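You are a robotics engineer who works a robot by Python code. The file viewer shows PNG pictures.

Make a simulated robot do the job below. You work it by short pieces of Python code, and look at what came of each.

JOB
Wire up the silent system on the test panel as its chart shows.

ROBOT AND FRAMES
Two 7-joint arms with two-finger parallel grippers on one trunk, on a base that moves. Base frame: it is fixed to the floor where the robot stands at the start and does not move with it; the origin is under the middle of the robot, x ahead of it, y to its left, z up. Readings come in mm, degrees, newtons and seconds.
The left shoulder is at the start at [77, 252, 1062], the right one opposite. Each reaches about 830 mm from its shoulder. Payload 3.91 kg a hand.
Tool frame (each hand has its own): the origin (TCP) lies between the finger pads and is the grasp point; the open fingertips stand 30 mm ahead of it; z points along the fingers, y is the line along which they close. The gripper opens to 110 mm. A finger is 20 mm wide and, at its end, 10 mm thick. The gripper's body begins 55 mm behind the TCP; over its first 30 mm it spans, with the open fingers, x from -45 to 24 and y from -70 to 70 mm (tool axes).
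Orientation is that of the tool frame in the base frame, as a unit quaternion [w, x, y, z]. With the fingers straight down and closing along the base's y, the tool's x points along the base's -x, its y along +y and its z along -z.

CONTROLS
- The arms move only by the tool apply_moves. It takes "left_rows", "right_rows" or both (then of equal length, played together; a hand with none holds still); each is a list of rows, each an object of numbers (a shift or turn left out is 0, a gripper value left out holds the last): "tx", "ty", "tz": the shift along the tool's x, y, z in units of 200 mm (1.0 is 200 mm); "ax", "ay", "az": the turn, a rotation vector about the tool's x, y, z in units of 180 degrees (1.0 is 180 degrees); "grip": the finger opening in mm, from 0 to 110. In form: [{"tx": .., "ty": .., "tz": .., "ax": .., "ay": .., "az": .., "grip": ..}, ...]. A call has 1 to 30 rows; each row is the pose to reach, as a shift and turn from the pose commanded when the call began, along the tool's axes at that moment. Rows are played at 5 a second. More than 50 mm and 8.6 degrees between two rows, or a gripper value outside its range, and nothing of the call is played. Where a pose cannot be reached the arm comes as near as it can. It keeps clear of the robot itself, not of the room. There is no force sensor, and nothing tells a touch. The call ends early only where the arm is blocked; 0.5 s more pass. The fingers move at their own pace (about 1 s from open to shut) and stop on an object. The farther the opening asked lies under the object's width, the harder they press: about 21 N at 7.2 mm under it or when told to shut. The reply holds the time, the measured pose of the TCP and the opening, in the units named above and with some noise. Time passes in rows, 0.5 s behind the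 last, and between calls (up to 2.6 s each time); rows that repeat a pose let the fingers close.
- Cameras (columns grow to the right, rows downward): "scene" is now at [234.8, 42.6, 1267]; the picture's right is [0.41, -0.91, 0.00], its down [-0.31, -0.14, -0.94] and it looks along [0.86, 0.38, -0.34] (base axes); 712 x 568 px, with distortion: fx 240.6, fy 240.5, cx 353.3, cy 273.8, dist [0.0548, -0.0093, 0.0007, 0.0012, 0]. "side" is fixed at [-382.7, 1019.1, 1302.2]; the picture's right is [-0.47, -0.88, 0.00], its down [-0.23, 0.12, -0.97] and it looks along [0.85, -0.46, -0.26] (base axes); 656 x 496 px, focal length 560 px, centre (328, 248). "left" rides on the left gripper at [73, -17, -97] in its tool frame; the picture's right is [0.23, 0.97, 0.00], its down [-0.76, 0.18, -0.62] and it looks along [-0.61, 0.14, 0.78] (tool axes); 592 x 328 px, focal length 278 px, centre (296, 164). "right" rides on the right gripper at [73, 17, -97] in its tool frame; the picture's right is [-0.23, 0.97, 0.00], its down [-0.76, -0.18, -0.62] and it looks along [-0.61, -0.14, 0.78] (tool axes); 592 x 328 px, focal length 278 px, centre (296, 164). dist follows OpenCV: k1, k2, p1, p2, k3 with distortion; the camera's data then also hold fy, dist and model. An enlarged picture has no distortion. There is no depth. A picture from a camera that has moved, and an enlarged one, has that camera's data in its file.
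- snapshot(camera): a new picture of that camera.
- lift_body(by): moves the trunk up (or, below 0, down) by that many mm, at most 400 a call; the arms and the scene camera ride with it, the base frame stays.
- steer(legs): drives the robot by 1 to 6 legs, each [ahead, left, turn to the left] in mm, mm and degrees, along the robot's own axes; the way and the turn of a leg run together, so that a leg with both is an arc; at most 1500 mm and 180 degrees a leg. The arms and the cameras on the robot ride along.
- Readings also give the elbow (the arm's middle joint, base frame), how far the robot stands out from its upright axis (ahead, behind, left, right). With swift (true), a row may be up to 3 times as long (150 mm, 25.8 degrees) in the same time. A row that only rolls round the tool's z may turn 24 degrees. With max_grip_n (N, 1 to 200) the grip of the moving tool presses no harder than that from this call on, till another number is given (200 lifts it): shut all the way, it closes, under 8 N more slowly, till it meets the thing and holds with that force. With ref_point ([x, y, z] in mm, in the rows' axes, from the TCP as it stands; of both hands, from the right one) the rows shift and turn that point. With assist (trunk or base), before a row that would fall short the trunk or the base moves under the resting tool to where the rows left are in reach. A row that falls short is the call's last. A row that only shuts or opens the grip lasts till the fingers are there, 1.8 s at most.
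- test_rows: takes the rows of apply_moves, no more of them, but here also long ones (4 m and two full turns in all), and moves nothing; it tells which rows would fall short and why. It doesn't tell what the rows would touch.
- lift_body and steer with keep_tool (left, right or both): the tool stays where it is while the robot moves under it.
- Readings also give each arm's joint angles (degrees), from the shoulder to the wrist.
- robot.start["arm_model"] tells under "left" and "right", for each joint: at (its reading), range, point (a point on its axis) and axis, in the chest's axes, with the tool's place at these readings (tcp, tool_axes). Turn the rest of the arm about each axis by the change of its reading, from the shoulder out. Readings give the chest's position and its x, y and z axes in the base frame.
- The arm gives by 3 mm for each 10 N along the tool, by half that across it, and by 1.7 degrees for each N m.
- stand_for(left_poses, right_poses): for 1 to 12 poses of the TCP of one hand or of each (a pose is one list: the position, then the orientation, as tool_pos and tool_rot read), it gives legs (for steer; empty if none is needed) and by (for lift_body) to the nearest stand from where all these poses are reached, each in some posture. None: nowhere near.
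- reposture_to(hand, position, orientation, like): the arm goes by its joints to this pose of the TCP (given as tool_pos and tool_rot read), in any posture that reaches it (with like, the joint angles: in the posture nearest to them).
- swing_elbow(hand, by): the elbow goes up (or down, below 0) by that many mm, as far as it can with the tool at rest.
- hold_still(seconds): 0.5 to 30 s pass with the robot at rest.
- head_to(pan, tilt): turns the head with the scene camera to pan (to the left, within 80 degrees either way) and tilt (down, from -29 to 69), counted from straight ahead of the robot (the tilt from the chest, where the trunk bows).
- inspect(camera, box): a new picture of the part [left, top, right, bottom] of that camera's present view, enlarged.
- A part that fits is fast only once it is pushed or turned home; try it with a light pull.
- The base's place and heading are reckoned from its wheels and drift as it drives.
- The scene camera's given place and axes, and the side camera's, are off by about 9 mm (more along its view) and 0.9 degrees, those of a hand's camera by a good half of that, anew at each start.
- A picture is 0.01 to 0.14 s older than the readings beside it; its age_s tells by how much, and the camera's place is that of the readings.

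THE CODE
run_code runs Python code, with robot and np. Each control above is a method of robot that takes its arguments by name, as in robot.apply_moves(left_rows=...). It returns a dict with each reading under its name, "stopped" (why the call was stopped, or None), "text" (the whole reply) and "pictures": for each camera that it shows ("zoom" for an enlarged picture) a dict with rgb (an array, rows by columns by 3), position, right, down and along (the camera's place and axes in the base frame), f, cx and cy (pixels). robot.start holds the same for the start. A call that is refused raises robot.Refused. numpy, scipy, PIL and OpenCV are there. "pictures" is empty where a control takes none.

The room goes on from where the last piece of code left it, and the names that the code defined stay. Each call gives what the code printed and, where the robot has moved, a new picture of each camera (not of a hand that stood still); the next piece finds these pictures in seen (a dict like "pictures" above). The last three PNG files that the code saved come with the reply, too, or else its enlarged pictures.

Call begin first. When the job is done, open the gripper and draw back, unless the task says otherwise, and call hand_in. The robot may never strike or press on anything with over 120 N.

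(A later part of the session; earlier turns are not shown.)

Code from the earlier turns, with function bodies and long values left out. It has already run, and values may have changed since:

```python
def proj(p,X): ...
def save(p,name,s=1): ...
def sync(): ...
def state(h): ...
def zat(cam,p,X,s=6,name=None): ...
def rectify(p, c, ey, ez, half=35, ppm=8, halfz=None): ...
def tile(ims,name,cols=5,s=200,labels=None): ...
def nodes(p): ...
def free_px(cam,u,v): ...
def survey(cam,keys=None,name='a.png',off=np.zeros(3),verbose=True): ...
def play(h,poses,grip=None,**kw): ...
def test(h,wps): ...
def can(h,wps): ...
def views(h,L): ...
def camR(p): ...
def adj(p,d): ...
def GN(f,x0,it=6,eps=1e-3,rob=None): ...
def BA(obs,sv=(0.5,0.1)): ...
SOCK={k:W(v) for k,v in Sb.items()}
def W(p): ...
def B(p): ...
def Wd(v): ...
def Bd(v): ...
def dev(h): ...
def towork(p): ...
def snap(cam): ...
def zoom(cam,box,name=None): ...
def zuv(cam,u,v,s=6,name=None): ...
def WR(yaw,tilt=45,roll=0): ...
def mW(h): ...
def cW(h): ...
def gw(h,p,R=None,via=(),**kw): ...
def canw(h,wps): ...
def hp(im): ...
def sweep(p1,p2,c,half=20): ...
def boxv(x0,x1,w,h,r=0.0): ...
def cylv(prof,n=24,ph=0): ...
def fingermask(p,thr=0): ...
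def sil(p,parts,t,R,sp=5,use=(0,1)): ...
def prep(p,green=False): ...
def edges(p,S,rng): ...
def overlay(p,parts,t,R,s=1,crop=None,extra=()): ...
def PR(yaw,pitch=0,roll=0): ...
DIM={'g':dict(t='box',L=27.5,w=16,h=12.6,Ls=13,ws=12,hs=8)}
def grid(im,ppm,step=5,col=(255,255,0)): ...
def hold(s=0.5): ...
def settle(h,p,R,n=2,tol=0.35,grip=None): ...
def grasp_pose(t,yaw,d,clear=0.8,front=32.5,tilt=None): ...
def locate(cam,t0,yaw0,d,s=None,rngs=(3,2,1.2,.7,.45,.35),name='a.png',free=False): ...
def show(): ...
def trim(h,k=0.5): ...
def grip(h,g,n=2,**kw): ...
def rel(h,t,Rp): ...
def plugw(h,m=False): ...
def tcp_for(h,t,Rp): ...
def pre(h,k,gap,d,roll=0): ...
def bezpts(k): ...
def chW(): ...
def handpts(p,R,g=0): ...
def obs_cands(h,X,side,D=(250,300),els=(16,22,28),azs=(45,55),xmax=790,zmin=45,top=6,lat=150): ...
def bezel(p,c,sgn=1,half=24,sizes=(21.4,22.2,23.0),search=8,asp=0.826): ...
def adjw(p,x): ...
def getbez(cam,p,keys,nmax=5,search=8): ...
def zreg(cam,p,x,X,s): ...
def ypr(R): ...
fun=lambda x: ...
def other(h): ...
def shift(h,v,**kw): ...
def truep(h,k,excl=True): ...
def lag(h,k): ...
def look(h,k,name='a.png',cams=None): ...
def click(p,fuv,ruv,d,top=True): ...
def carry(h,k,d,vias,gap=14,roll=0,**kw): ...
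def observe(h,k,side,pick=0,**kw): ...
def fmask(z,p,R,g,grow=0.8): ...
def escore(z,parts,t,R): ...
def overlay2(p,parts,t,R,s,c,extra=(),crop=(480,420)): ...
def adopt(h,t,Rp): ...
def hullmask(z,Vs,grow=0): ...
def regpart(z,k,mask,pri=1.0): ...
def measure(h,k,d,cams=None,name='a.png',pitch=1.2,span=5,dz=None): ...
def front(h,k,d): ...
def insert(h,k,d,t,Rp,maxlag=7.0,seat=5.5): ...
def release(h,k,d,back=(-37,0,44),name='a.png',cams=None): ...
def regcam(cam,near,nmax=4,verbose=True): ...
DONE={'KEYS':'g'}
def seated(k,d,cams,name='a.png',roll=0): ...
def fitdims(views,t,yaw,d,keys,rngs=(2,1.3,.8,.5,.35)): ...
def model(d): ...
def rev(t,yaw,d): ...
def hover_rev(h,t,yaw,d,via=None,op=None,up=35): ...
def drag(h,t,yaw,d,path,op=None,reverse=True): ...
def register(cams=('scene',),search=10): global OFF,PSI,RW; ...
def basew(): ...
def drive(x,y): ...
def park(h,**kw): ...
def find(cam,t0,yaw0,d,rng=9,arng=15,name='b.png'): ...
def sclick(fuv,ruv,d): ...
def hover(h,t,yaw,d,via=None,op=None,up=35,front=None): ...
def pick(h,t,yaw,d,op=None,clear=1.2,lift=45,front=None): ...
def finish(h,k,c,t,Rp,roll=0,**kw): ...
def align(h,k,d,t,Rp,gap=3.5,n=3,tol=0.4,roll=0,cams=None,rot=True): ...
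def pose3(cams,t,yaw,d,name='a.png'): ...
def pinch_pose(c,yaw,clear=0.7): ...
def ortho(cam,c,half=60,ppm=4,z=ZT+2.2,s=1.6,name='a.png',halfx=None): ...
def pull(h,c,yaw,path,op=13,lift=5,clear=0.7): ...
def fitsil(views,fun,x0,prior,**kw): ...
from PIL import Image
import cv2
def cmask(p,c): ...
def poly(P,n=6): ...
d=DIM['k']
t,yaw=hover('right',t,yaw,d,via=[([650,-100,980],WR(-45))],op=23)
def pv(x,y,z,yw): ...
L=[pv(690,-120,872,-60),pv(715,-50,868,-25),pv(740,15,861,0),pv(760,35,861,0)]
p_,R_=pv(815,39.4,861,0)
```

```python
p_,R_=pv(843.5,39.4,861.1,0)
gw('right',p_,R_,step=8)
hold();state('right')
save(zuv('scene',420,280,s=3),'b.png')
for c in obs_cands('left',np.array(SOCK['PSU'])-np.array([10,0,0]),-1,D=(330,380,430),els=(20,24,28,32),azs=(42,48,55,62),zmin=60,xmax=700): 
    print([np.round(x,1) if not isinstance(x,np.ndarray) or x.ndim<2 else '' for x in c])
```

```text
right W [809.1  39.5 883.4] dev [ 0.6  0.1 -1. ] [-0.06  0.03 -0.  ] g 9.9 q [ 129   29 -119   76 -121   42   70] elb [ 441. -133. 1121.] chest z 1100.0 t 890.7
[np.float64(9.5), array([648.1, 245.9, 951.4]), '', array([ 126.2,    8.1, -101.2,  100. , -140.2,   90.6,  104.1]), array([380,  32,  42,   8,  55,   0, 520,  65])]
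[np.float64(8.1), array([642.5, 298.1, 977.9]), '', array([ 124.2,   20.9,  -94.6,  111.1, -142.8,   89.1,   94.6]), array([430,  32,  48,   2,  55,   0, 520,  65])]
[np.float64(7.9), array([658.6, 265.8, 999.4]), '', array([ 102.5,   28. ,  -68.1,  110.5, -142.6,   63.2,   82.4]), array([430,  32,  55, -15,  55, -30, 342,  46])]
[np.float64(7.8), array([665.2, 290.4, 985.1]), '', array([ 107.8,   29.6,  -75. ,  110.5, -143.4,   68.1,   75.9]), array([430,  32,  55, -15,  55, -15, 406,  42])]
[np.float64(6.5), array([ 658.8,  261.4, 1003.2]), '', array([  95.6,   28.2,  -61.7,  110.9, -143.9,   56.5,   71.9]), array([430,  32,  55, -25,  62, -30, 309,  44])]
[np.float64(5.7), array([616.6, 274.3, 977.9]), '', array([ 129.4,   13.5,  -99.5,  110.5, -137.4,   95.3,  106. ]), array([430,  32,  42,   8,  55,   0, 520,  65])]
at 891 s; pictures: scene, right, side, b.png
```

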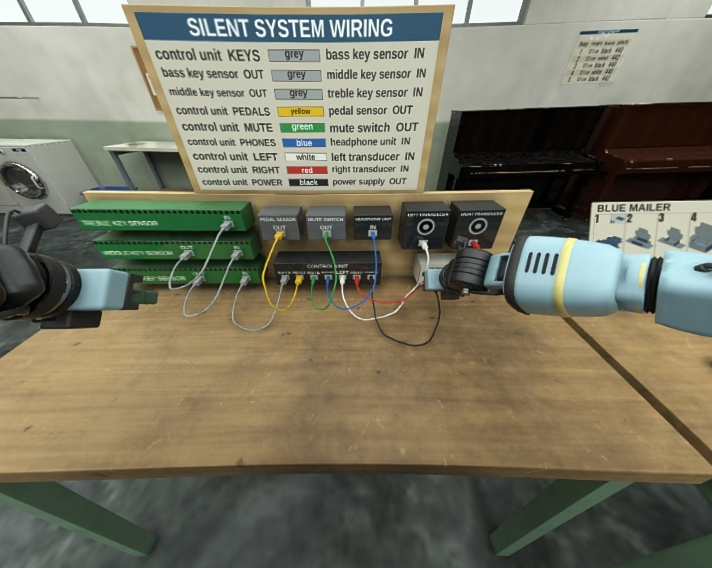

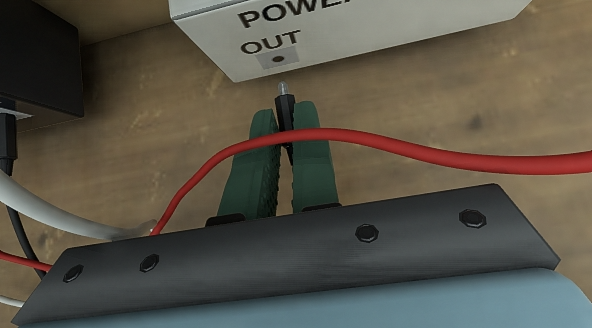

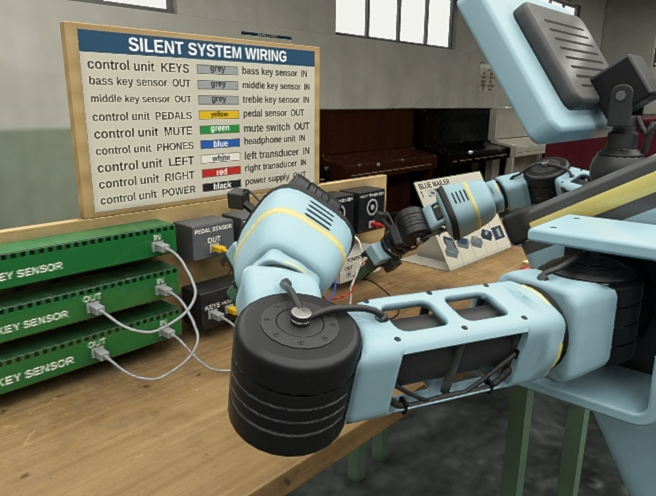

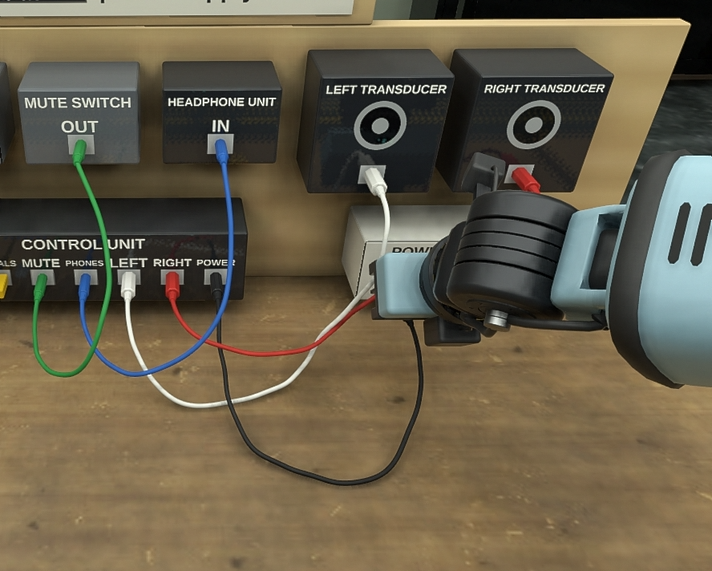

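```python
observe('left','PSU',-1,pick=1,D=(330,380,430),els=(20,24,28,32),azs=(42,48,55,62),zmin=60,xmax=700)
hold()
state('left')
t,Rp=measure('right','PSU',d,pitch=2)
```

```text
9.5 [646.14 245.93 951.37] [ 126.    8. -101.  100. -140.   91.  104.] (380, 32, 42, 8, 55, 0, 520, 65)
8.1 [640.5  298.14 977.87] [ 124.   21.  -95.  112. -143.   89.   95.] (430, 32, 48, 2, 55, 0, 520, 65)
7.7 [656.56 265.81 999.38] [ 102.   28.  -68.  111. -143.   63.   83.] (430, 32, 55, -15, 55, -30, 342, 46)
left W [640.  299.  979.6] dev [-0.5  0.9  1.7] [ 0.08 -0.12 -0.03] g 0.3 q [ 116   21  -87  111 -148   93   89] elb [ 456.  599. 1074.] chest z 1105.8 t 893.1
left W [640.1 299.1 979.2] dev [-0.4  0.9  1.3] [-0.06  0.01  0.03] g 0.3 q [ 116   21  -87  112 -148   93   89] elb [ 455.  602. 1074.] chest z 1105.8 t 893.6
front [-23.44   0.29  -0.13] ypr [-0.2 -2.4 -0.1] TIP [-14.15   0.27  -0.52] | start [-24.19   0.12   0.14] 79 0.02 [([0.0, 0.0, -0.0], 88), ([0.0, 0.0, -0.0], 88)]
at 894 s; pictures: scene, left, side, a.png
```

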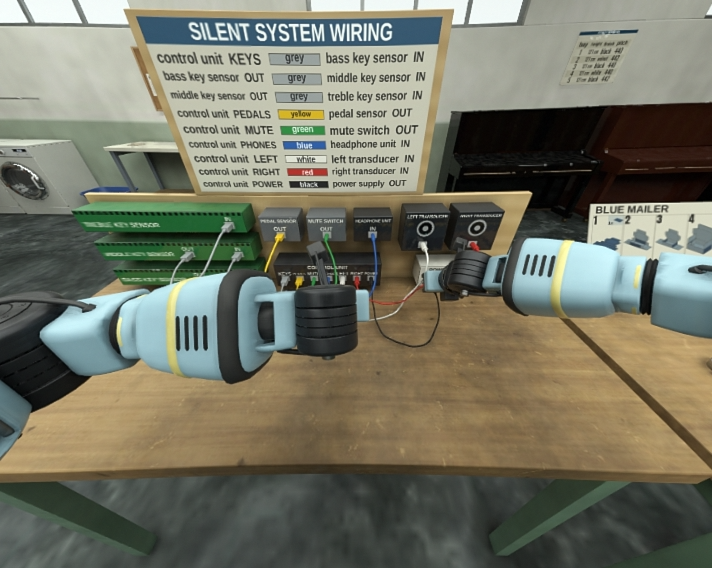

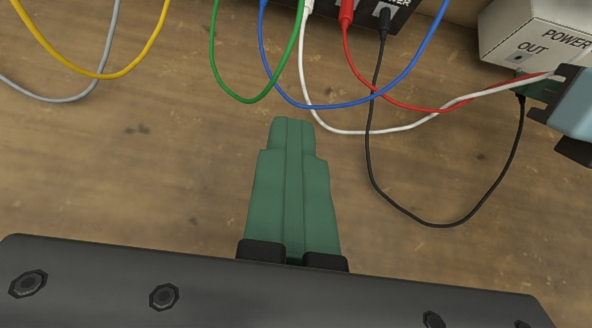

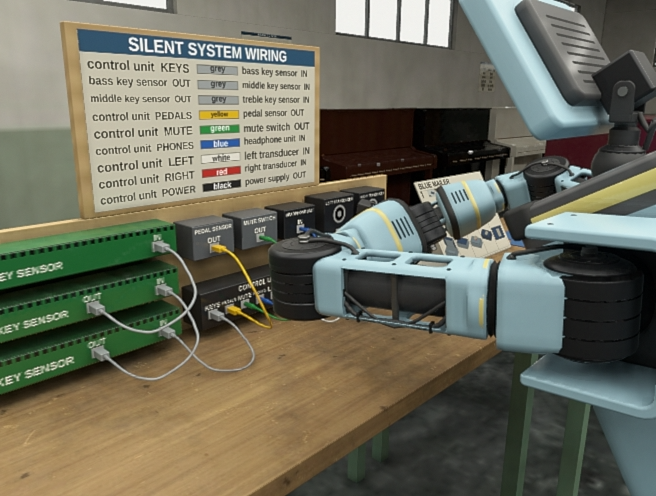

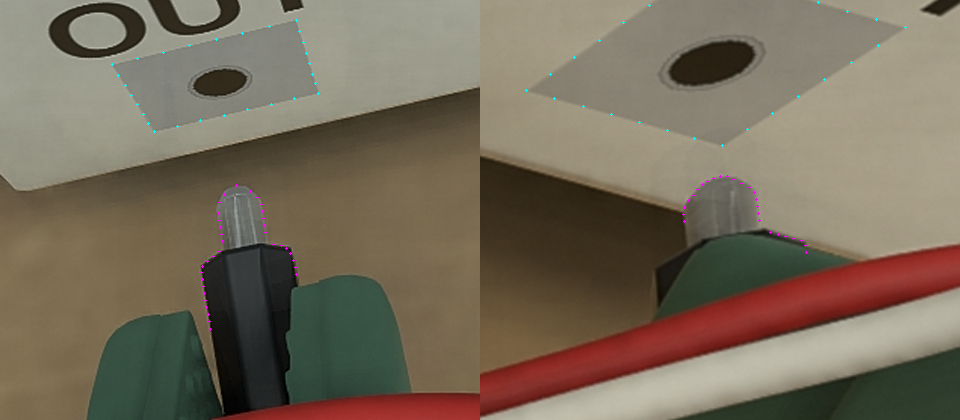

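```python
t=align('right','PSU',d,t,Rp) if False else t
ok=finish('right','PSU','k',t,Rp)
print(ok)
state('right')
```

```text
front [-12.6    0.14   0.16] ypr [-0.   0.1 -0.1] TIP [-3.3   0.13  0.18] | start [-12.73   0.14   0.29] 80 0.09 [([0.0, 0.0, 0.0], 78), ([-0.0, -0.0, -0.0], 76)]
enter: front [-7.6  0.  -0.9] depth 1.7 lag [-0.4  0.  -0.8]
  front [-6.3  0.  -0.8] lag [-2.1  0.  -0.6] dev [-2.3  1.1  0.4] g 9.9
  front [-4.7  0.  -0.5] lag [-3.5  0.1 -0.3] dev [-4.3  0.3  1. ] g 9.9
  front [-1.1  0.  -0.4] lag [-2.8  0.1 -0.1] dev [-2.1  1.2  0.6] g 9.9
  front [-0.2  0.1 -0.5] lag [-3.5  0.1 -0.2] dev [-4.1  1.1  0.9] g 9.9
  front [-0.1  2.2 -0.1] lag [-4.8  2.3  0.2] dev [-5.2  1.2  1. ] g 9.9
  front [ 0.   0.  -0.4] lag [-6.1  0.   0.2] dev [-6.6  1.   1.1] g 9.9
pull: moved -0.10 with lag 0.8
PSU seated: front [ 0.    0.11 -0.08] [0.2 2.5 0.8] 222 0.01
True
right W [794.2  38.7 928.3] dev [-0.2 -0.2  1.4] [-0.19  0.04  0.17] g 19.1 q [ 133   32 -118   83 -123   45   72] elb [ 428. -150. 1149.] chest z 1105.2 t 904.8
at 905 s; pictures: scene, right, side, b.png, a.png
```

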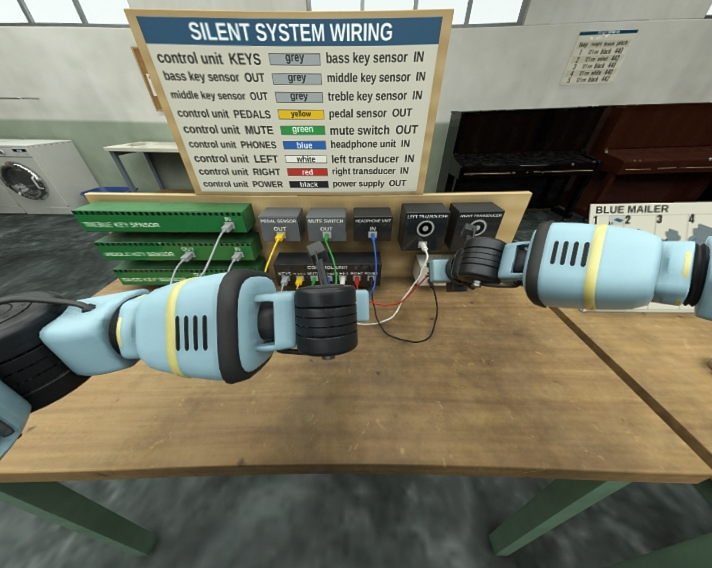

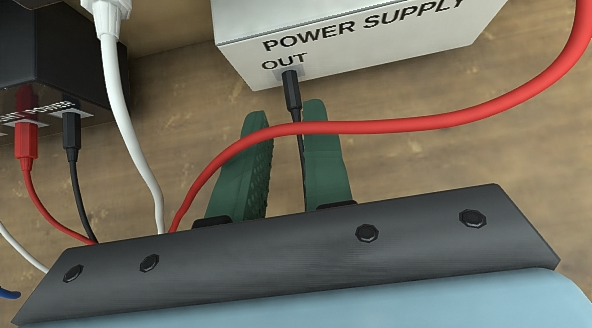

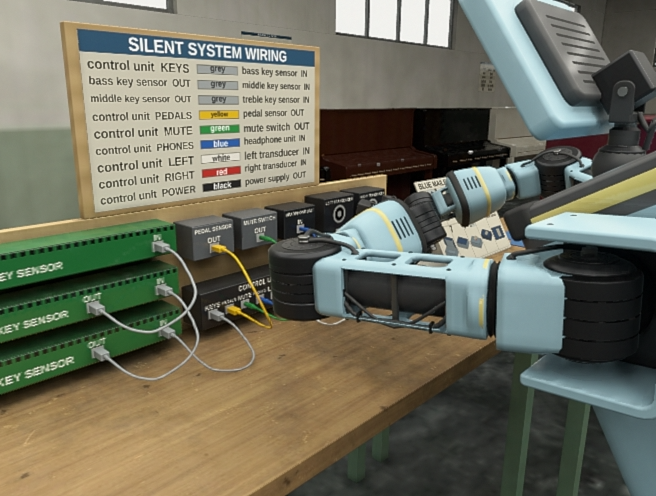

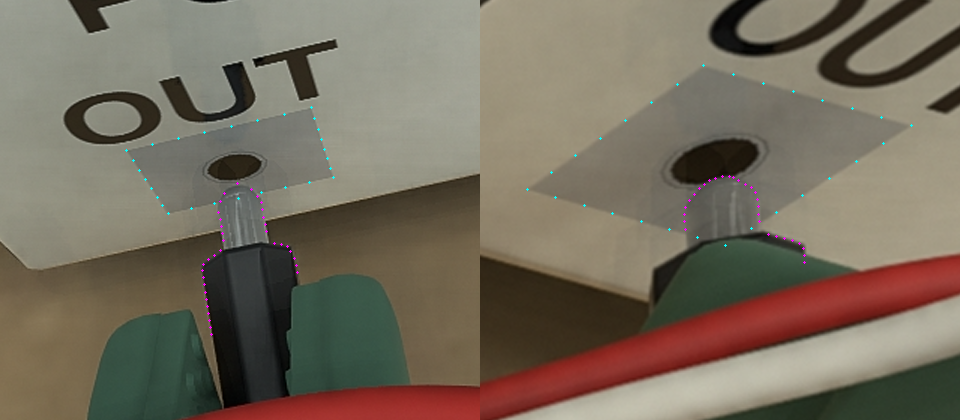

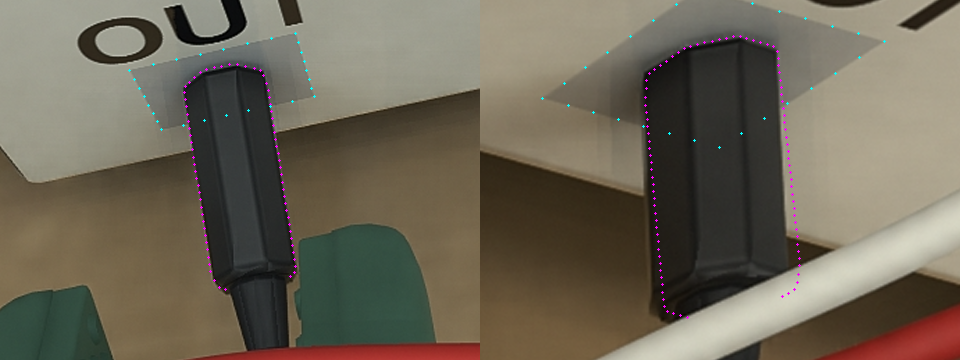

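```python
park('left')
shift('right',[-115,0,8],step=12)
hold();state('right')
save(zuv('scene',410,280,s=3),'b.png')
```

```text
right W [680.2  39.1 935.3] dev [0.8 0.2 0.4] [-0.19  0.04  0.17] g 19.1 q [ 136   45 -117  112 -135   59   86] elb [ 382. -213. 1156.] chest z 1107.9 t 910.3
at 910 s; pictures: scene, right, left, side, b.png
```

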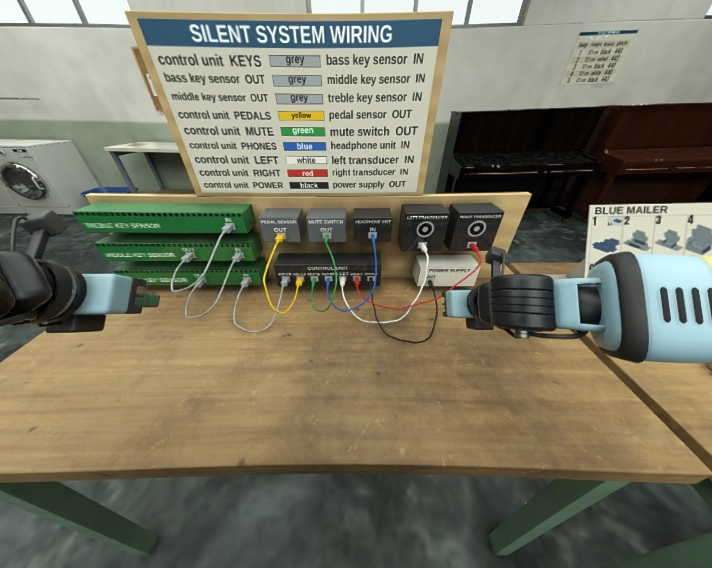

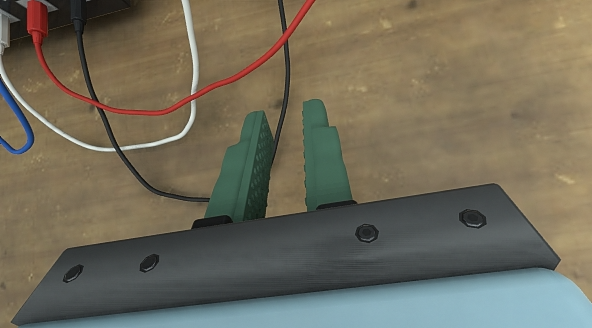

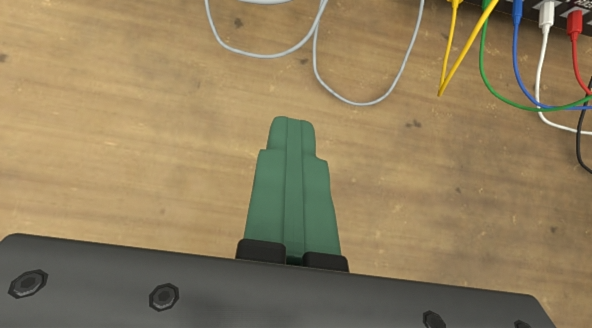

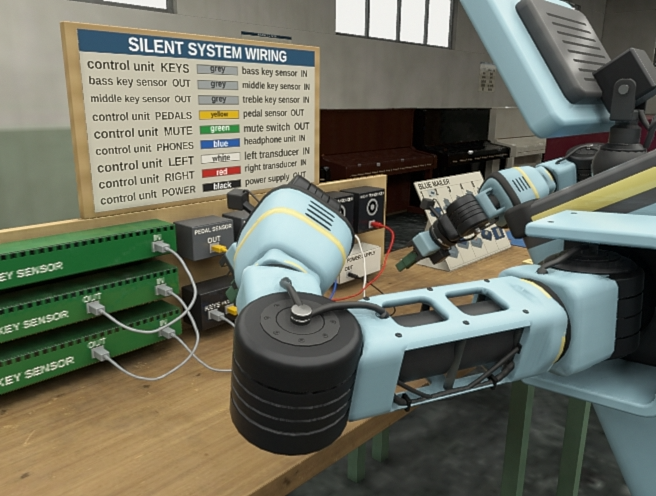

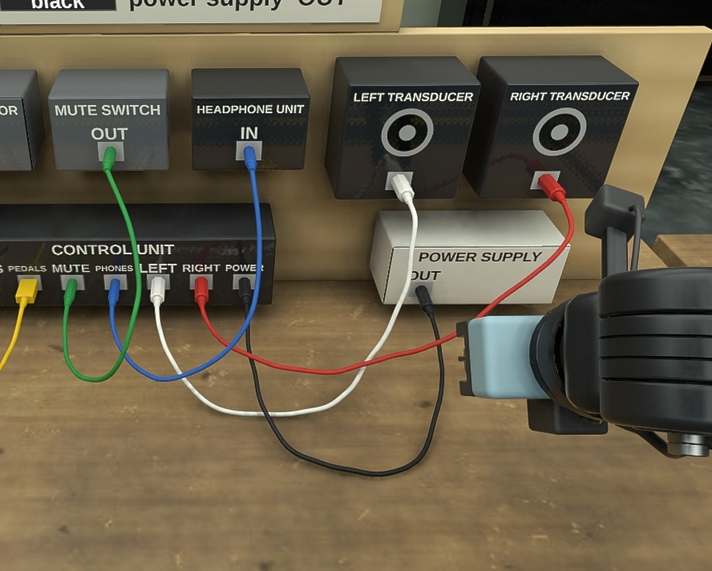

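```python
for k in DONE: print(k,DONE[k],np.round(SOCK[k]))
shift('right',[-20,0,120])
def sheet(cam,keys,name):
    ims=[]
    for k in keys:
        p=snap(cam)
        z=zat(cam,p,np.array(SOCK[k])-np.array([10,0,0]),6)
        u,v=proj(z,np.array(SOCK[k])-np.array([10,0,0]))
        rgb=z['rgb'];H,Wd_=rgb.shape[:2];hw=min(150,H//2)
        u=int(np.clip(u,hw,Wd_-hw));v=int(np.clip(v,hw,H-hw))
        im=np.ascontiguousarray(cv2.resize(rgb[v-hw:v+hw,u-hw:u+hw],(320,320),interpolation=cv2.INTER_CUBIC))
        cv2.putText(im,k,(5,20),cv2.FONT_HERSHEY_SIMPLEX,0.6,(255,0,255),2)
        ims.append(im)
    while len(ims)%3: ims.append(np.zeros_like(ims[0]))
    Image.fromarray(np.vstack([np.hstack(ims[i:i+3]) for i in range(0,len(ims),3)])).save(name)
print(canw('right',[([740,110,1050],WR(0,50))]))
gw('right',[740,110,1050],WR(0,50));hold();state('right')
sheet('right',['RT','LT','PSU','POWER','RIGHT','LEFT','PHONES','HP','MUTE'],'a.png')
```

```text
KEYS g [867. 465. 871.]
BIN g [867. 579. 869.]
LEFT w [867. 297. 871.]
POWER k [867. 213. 871.]
BOUT g [867. 709. 869.]
MIN g [867. 579. 953.]
TIN g [ 867.  579. 1037.]
MOUT g [867. 709. 953.]
RIGHT r [867. 255. 871.]
PHONES b [867. 339. 871.]
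MUTE gn [867. 381. 871.]
PEDALS y [867. 423. 871.]
PED y [ 867.  454. 1011.]
MSW gn [ 867.  334. 1011.]
HP b [ 867.  214. 1011.]
LT w [867.  79. 981.]
RT r [867. -51. 981.]
PSU k [867.  39. 861.]
True
right W [ 741.1  109.8 1049.4] dev [ 1.1 -0.2 -0.6] [-0.16 -0.1  -0.11] g 19.1 q [ 144   30 -110   95 -120   61   77] elb [ 417. -138. 1213.] chest z 1108.4 t 913.1
at 913 s; pictures: scene, right, side, a.png
```

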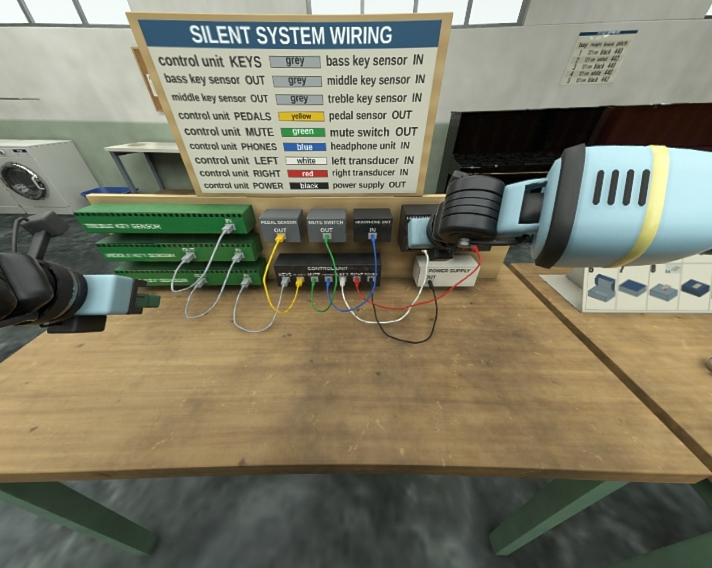

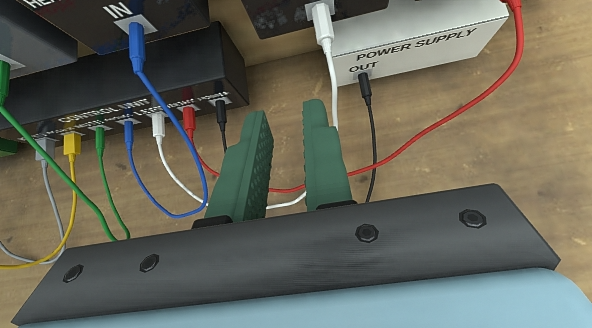

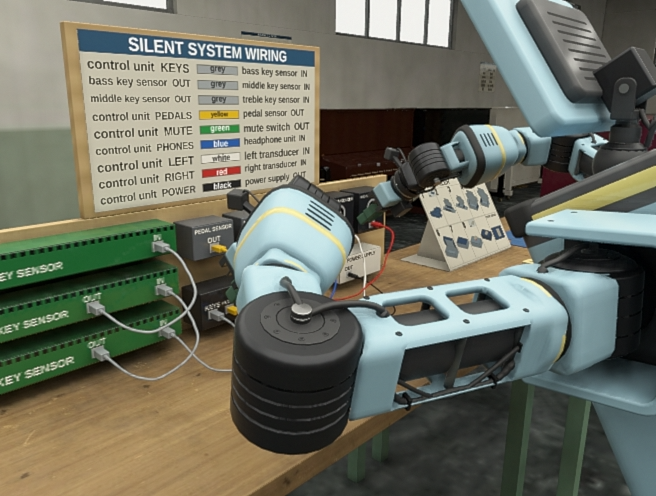

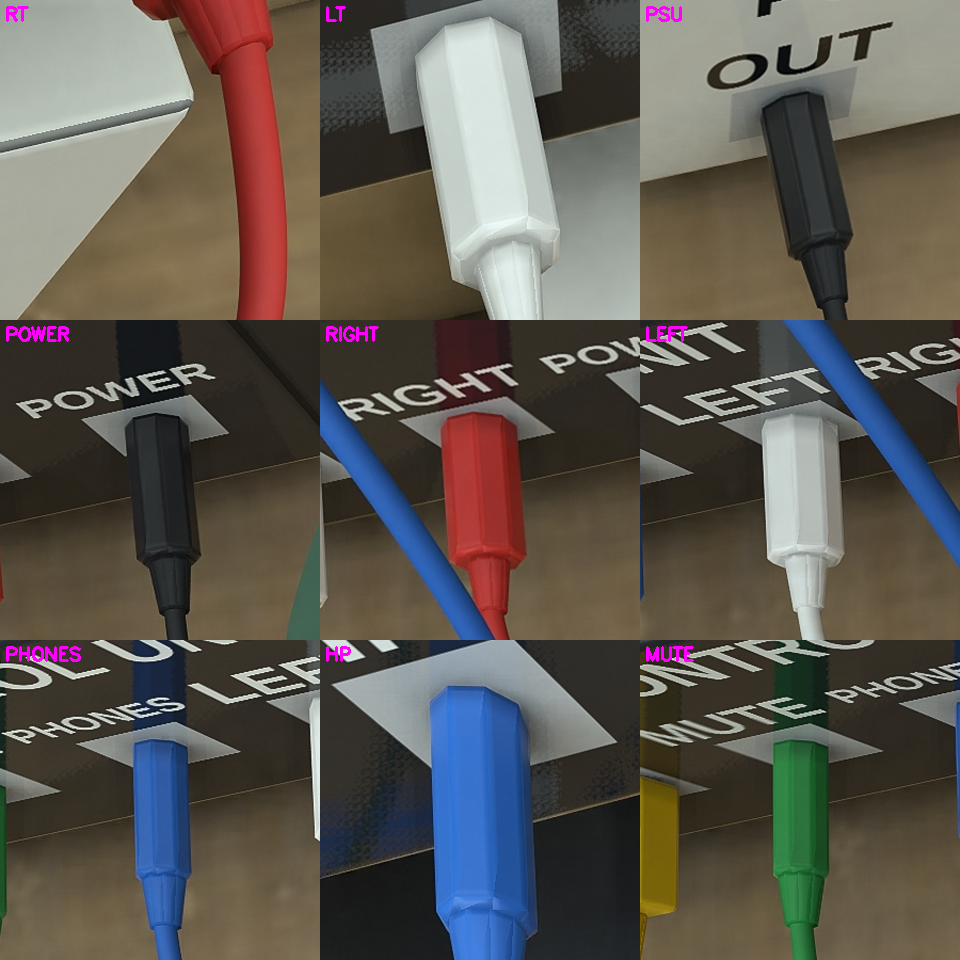

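```python
gw('right',[765,10,1060],WR(0,55));hold()
for k in ('RT','LT','PSU'):
    try: seated(k,DIM[DONE[k]],('right','scene'),name={'RT':'a.png','LT':'b.png','PSU':'c.png'}[k])
    except Exception as e: print(k,e)
state('right')
```

```text
RT seated: front [0.14 0.14 0.33] [-0.   0.2 -0. ] 166 0.01
LT seated: front [0.13 0.09 0.26] [-0.2  0.6  1.1] 162 0.09
PSU seated: front [-0.12  0.1   0.09] [0.  2.4 2.8] 140 0.02
right W [ 765.3   11.2 1059.8] dev [ 0.3  1.2 -0.2] [ 0.09  0.04 -0.26] g 19.1 q [ 144   42 -112   94 -124   52   69] elb [ 383. -197. 1199.] chest z 1109.2 t 914.7
at 915 s; pictures: scene, right, side, a.png, b.png, c.png
```

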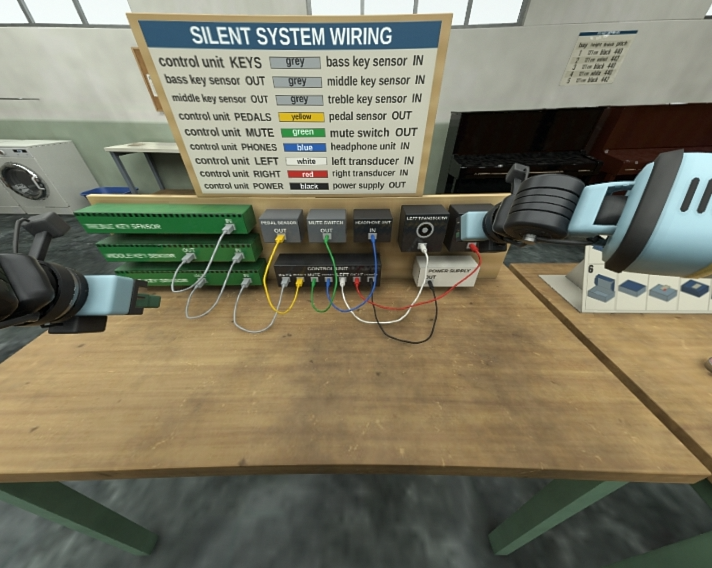

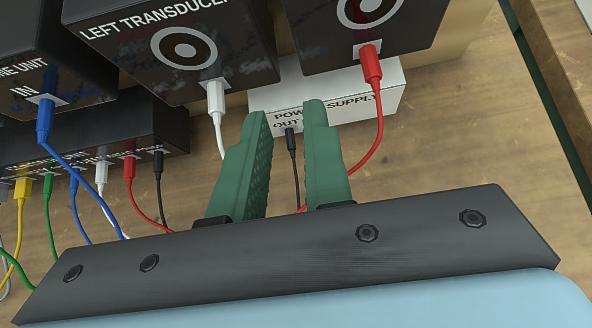

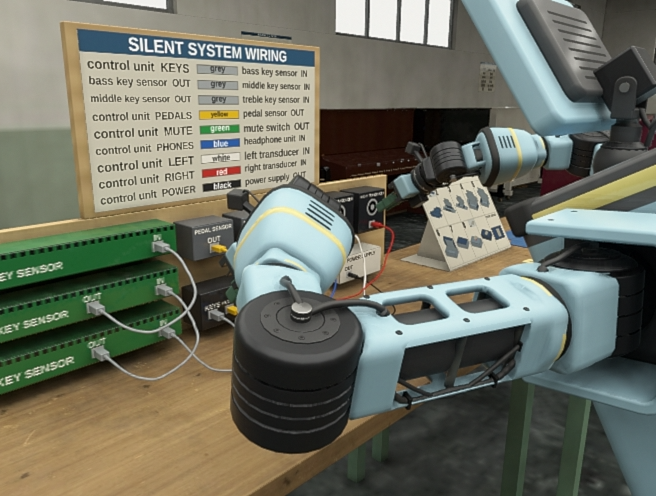

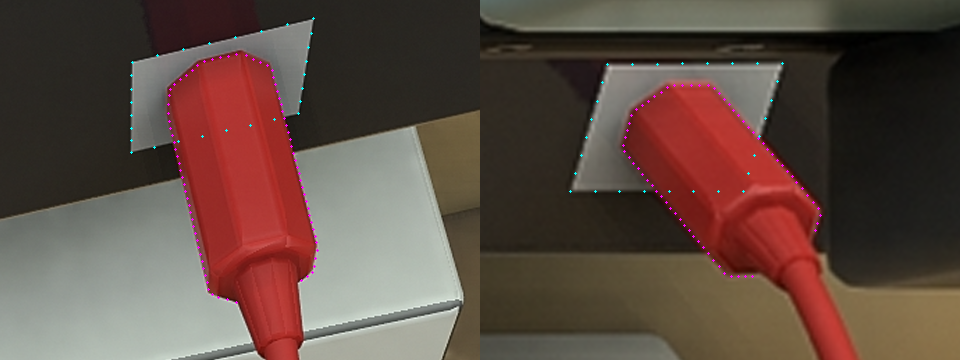

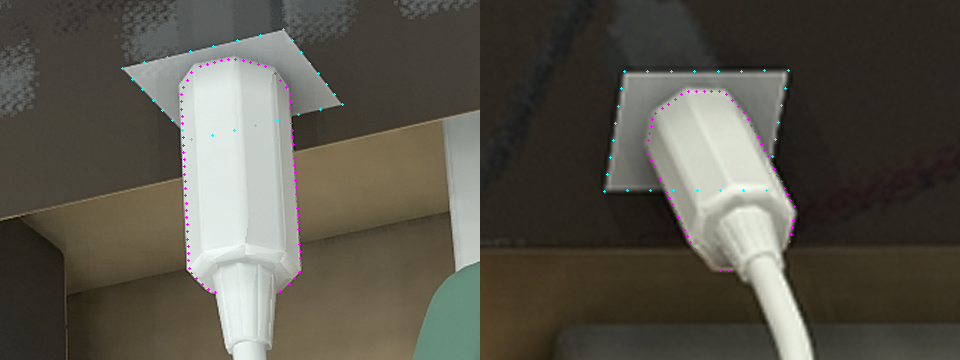

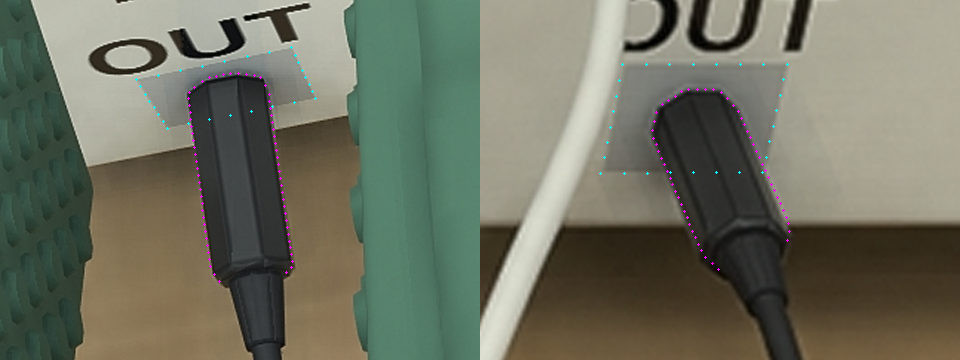

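```python
shift('right',[-110,0,0]);park('right')
print(canw('left',[([640,520,1110],WR(0,52)),([750,520,1120],WR(0,52))]))
gw('left',[750,520,1120],WR(0,52),via=[([640,520,1110],WR(0,52))]);hold();state('left')
sheet('left',['TIN','MIN','BIN','MOUT','BOUT','KEYS','PEDALS','PED','MSW'],'a.png')
for k in ('TIN','MIN','BIN','MOUT','BOUT','KEYS','PEDALS','PED','MSW','MUTE','POWER'):
    try: seated(k,DIM[DONE[k]],('left','scene'),name='b.png')
    except Exception as e: print(k,e)
```

```text
True
left W [ 751.5  520.  1118.9] dev [ 1.5  0.  -1.1] [-0.18  0.09  0.14] g 0.3 q [ 122   44  -69   92 -125   76   47] elb [ 394.  720. 1119.] chest z 1109.1 t 919.4
TIN seated: front [-0.3  -0.14 -0.1 ] [ 0.3 -0.1  0.5] 194 0.01
MIN seated: front [-0.5  -0.21  0.09] [ 0.3 -1.1  0.5] 187 0.01
BIN seated: front [-0.38 -0.18 -0.14] [ 0.2 -0.2  0.4] 169 0.01
MOUT seated: front [-0.29  0.2  -0.08] [ 0.1 -0.1  1.8] 206 0.07
BOUT seated: front [-0.34  0.17 -0.34] [ 0.2 -0.9  2.5] 183 0.03
KEYS seated: front [-0.47  0.06 -0.19] [ 0.2 -0.1 -0.7] 94 0.02
PEDALS seated: front [-0.28 -0.09  0.15] [-0.1  0.5  0.4] 160 0.03
PED seated: front [-0.23  0.3   0.16] [ 0.2 -0.2  0.8] 177 0.08
MSW seated: front [0.18 0.14 0.22] [  0.2  -0.6 -14.4] 130 0.08
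MUTE seated: front [0.13 0.12 0.13] [ 0.   0.2 -0.1] 113 0.12
POWER seated: front [ 0.14 -0.11  0.38] [  1.7   1.6 -16.6] 112 0.15
at 919 s; pictures: scene, right, left, side, a.png, b.png
```

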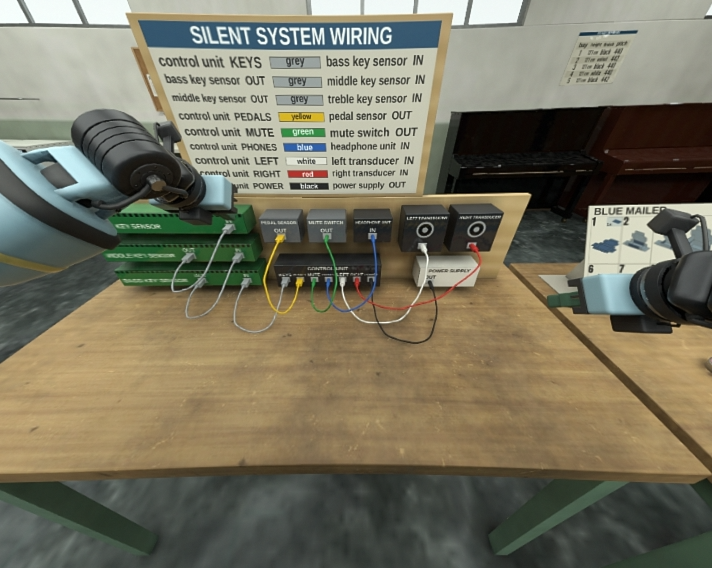

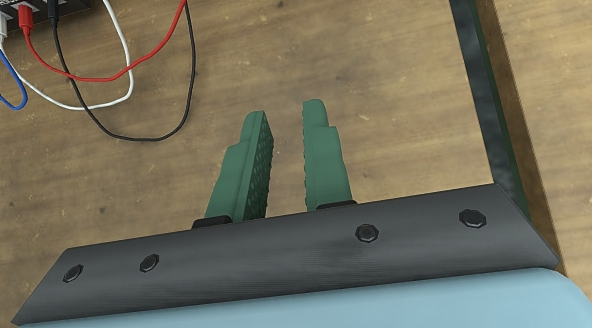

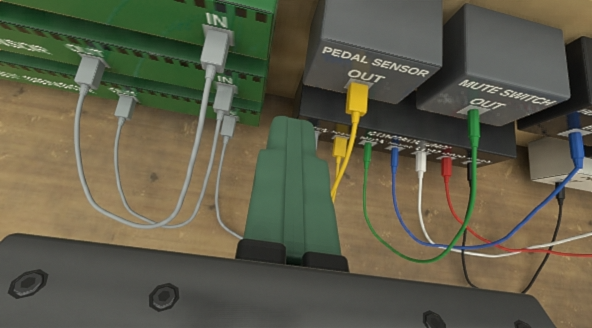

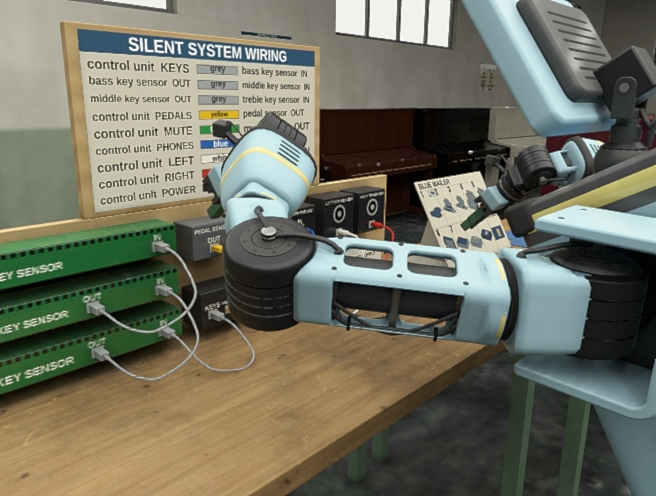

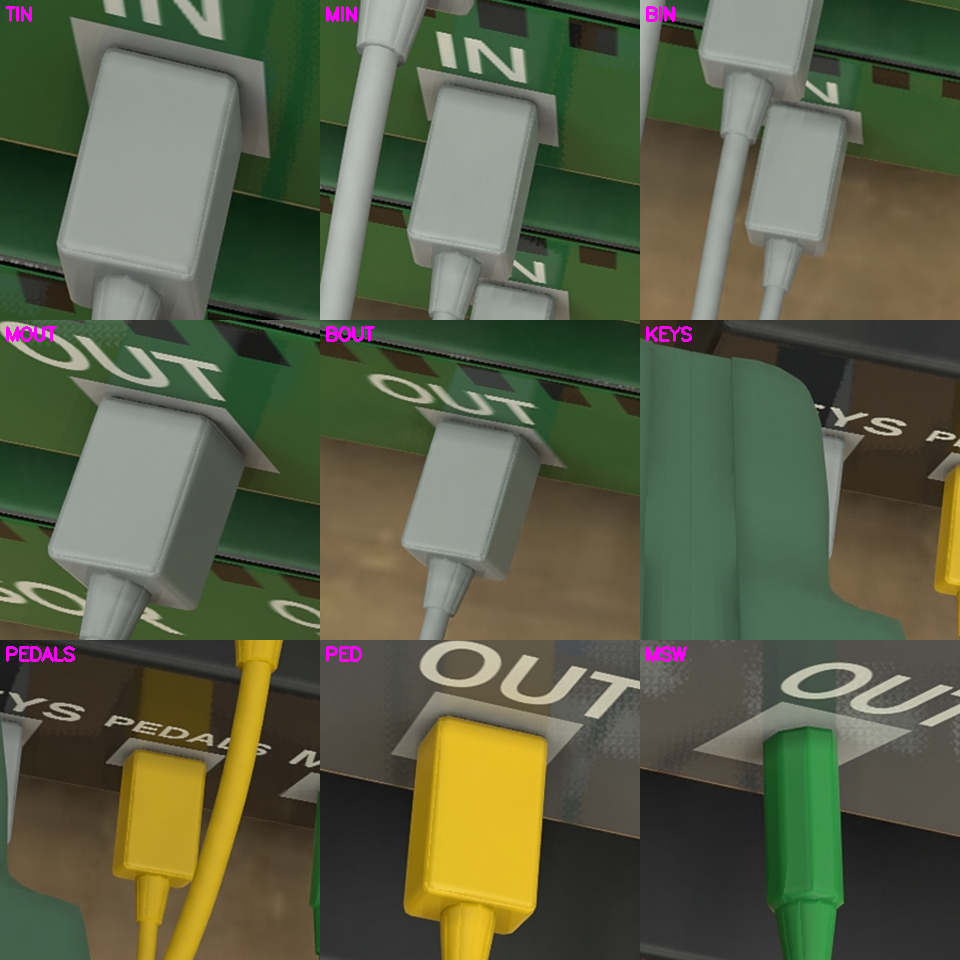

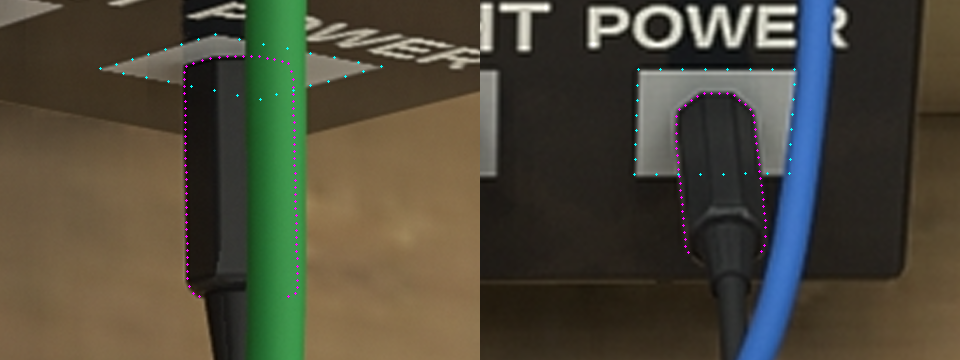

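```python
gw('left',[640,520,1110],WR(0,52));park('left')
gw('right',[700,-120,960],WR(35,62));hold();state('right')
seated('PSU',DIM['k'],('right','scene'),name='a.png')
seated('POWER',DIM['k'],('right','scene'),name='b.png')
gw('left',[660,520,1020],WR(0,58));hold()
seated('KEYS',DIM['g'],('left','scene'),name='c.png')
```

```text
right W [ 700.2 -119.4  960.6] dev [0.2 0.6 0.6] [ 0.29  0.11 -0.06] g 19.1 q [ 125   72 -104   94  -57   22  -36] elb [ 270. -301. 1101.] chest z 1106.6 t 924.2
PSU seated: front [ 0.01 -0.12 -0.05] [0.1 2.8 3.1] 146 0.02
POWER seated: front [-0.32  0.06  0.3 ] [ 1.8 -2.7  0.1] 35 0.03
KEYS seated: front [-0.23 -0.13 -0.25] [-0.2 -0.6 -0.9] 181 0.03
at 926 s; pictures: scene, right, left, side, a.png, b.png, c.png
```

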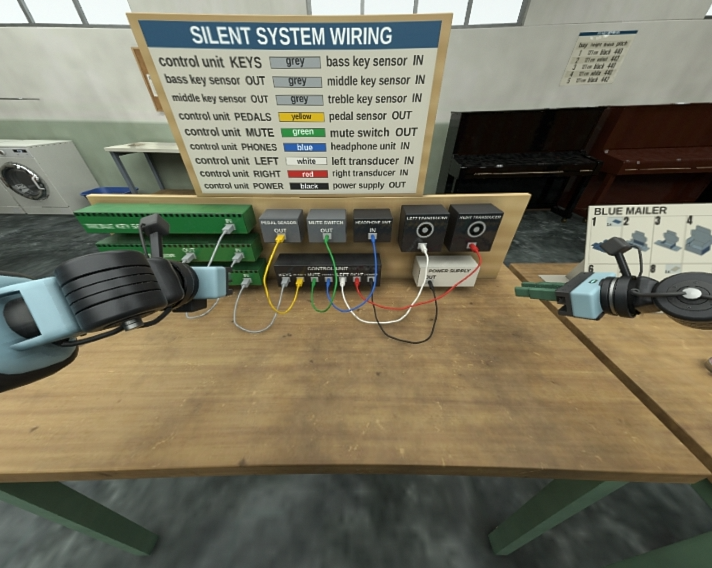

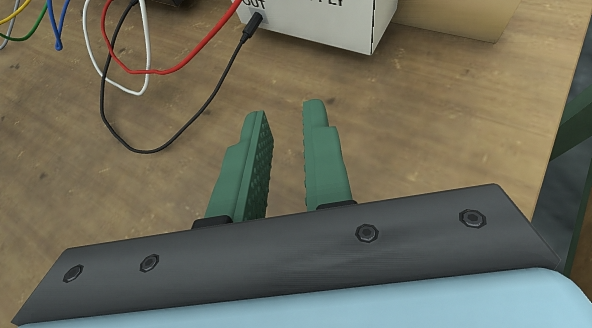

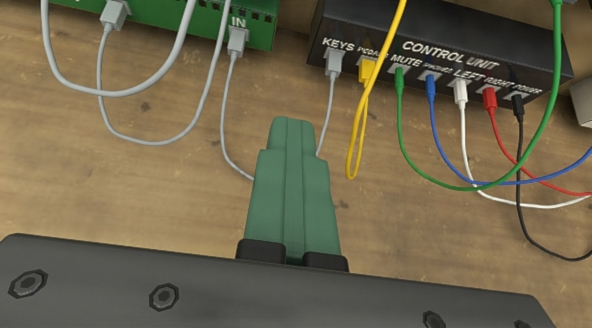

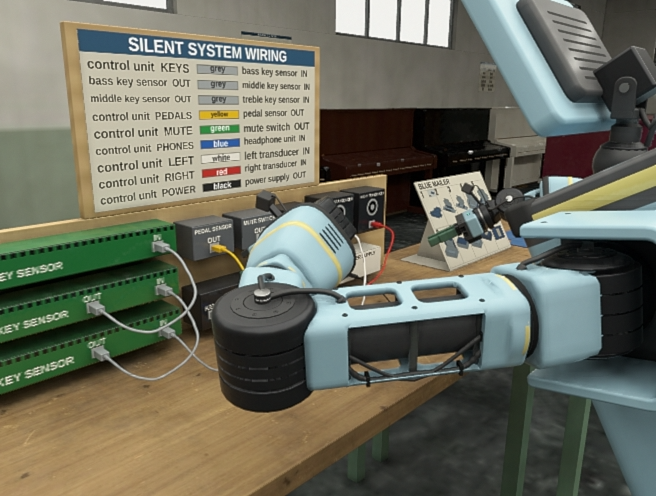

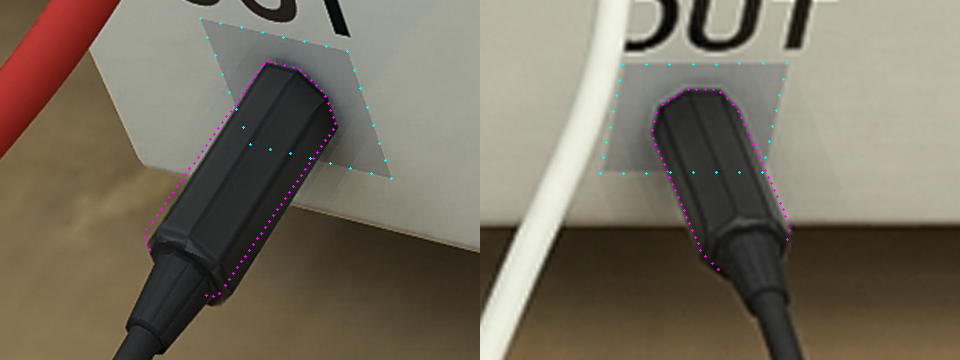

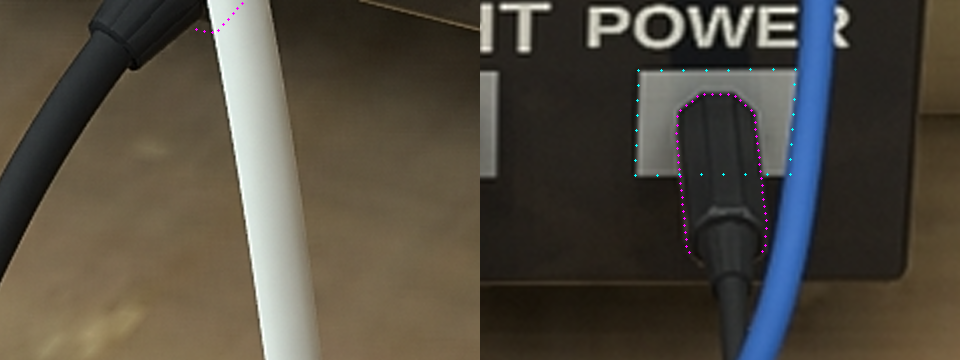

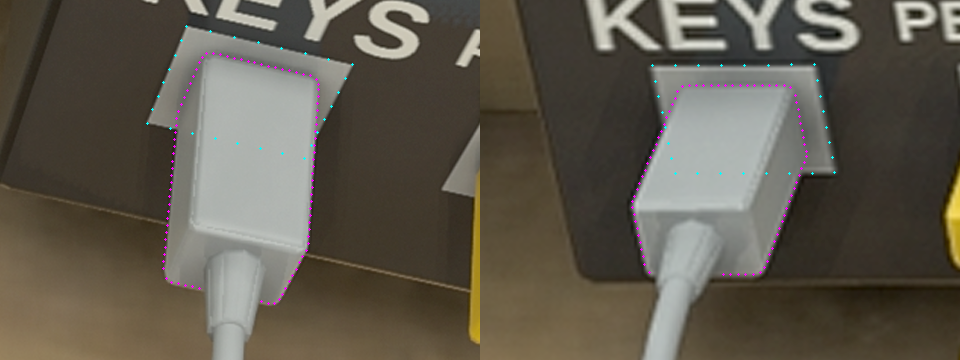

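```python
gw('right',[590,-130,1020],WR(0,45));gw('left',[570,640,1030],WR(0,45))
gw('right',[540,-150,1030],WR(0,45));gw('left',[540,690,1030],WR(0,45))
grip('right',80);grip('left',80)
hold(2.0)
state('left');state('right')
for nm,box in (('a.png',[130,10,460,200]),('b.png',[70,190,320,350]),('c.png',[255,190,520,360])):
    r=robot.inspect(camera='scene',box=box)
    im=Image.fromarray(r['pictures']['zoom']['rgb']);im.resize((int(im.width*1.4),int(im.height*1.4)),Image.LANCZOS).save(nm)
```

```text
left W [ 539.7  691.  1030.6] dev [-0.3  1.   0.6] [0.05 0.06 0.02] g 80.1 q [ 111   94  -68  128 -109   63   40] elb [ 144.  841. 1110.] chest z 1109.8 t 935.1
right W [ 541.1 -151.1 1029.4] dev [ 1.1 -1.1 -0.6] [0.24 0.13 0.22] g 80.3 q [ 144   91 -101  132 -112   67   45] elb [ 166. -329. 1104.] chest z 1109.8 t 935.1
at 935 s; pictures: scene, right, left, side, a.png, b.png, c.png
```

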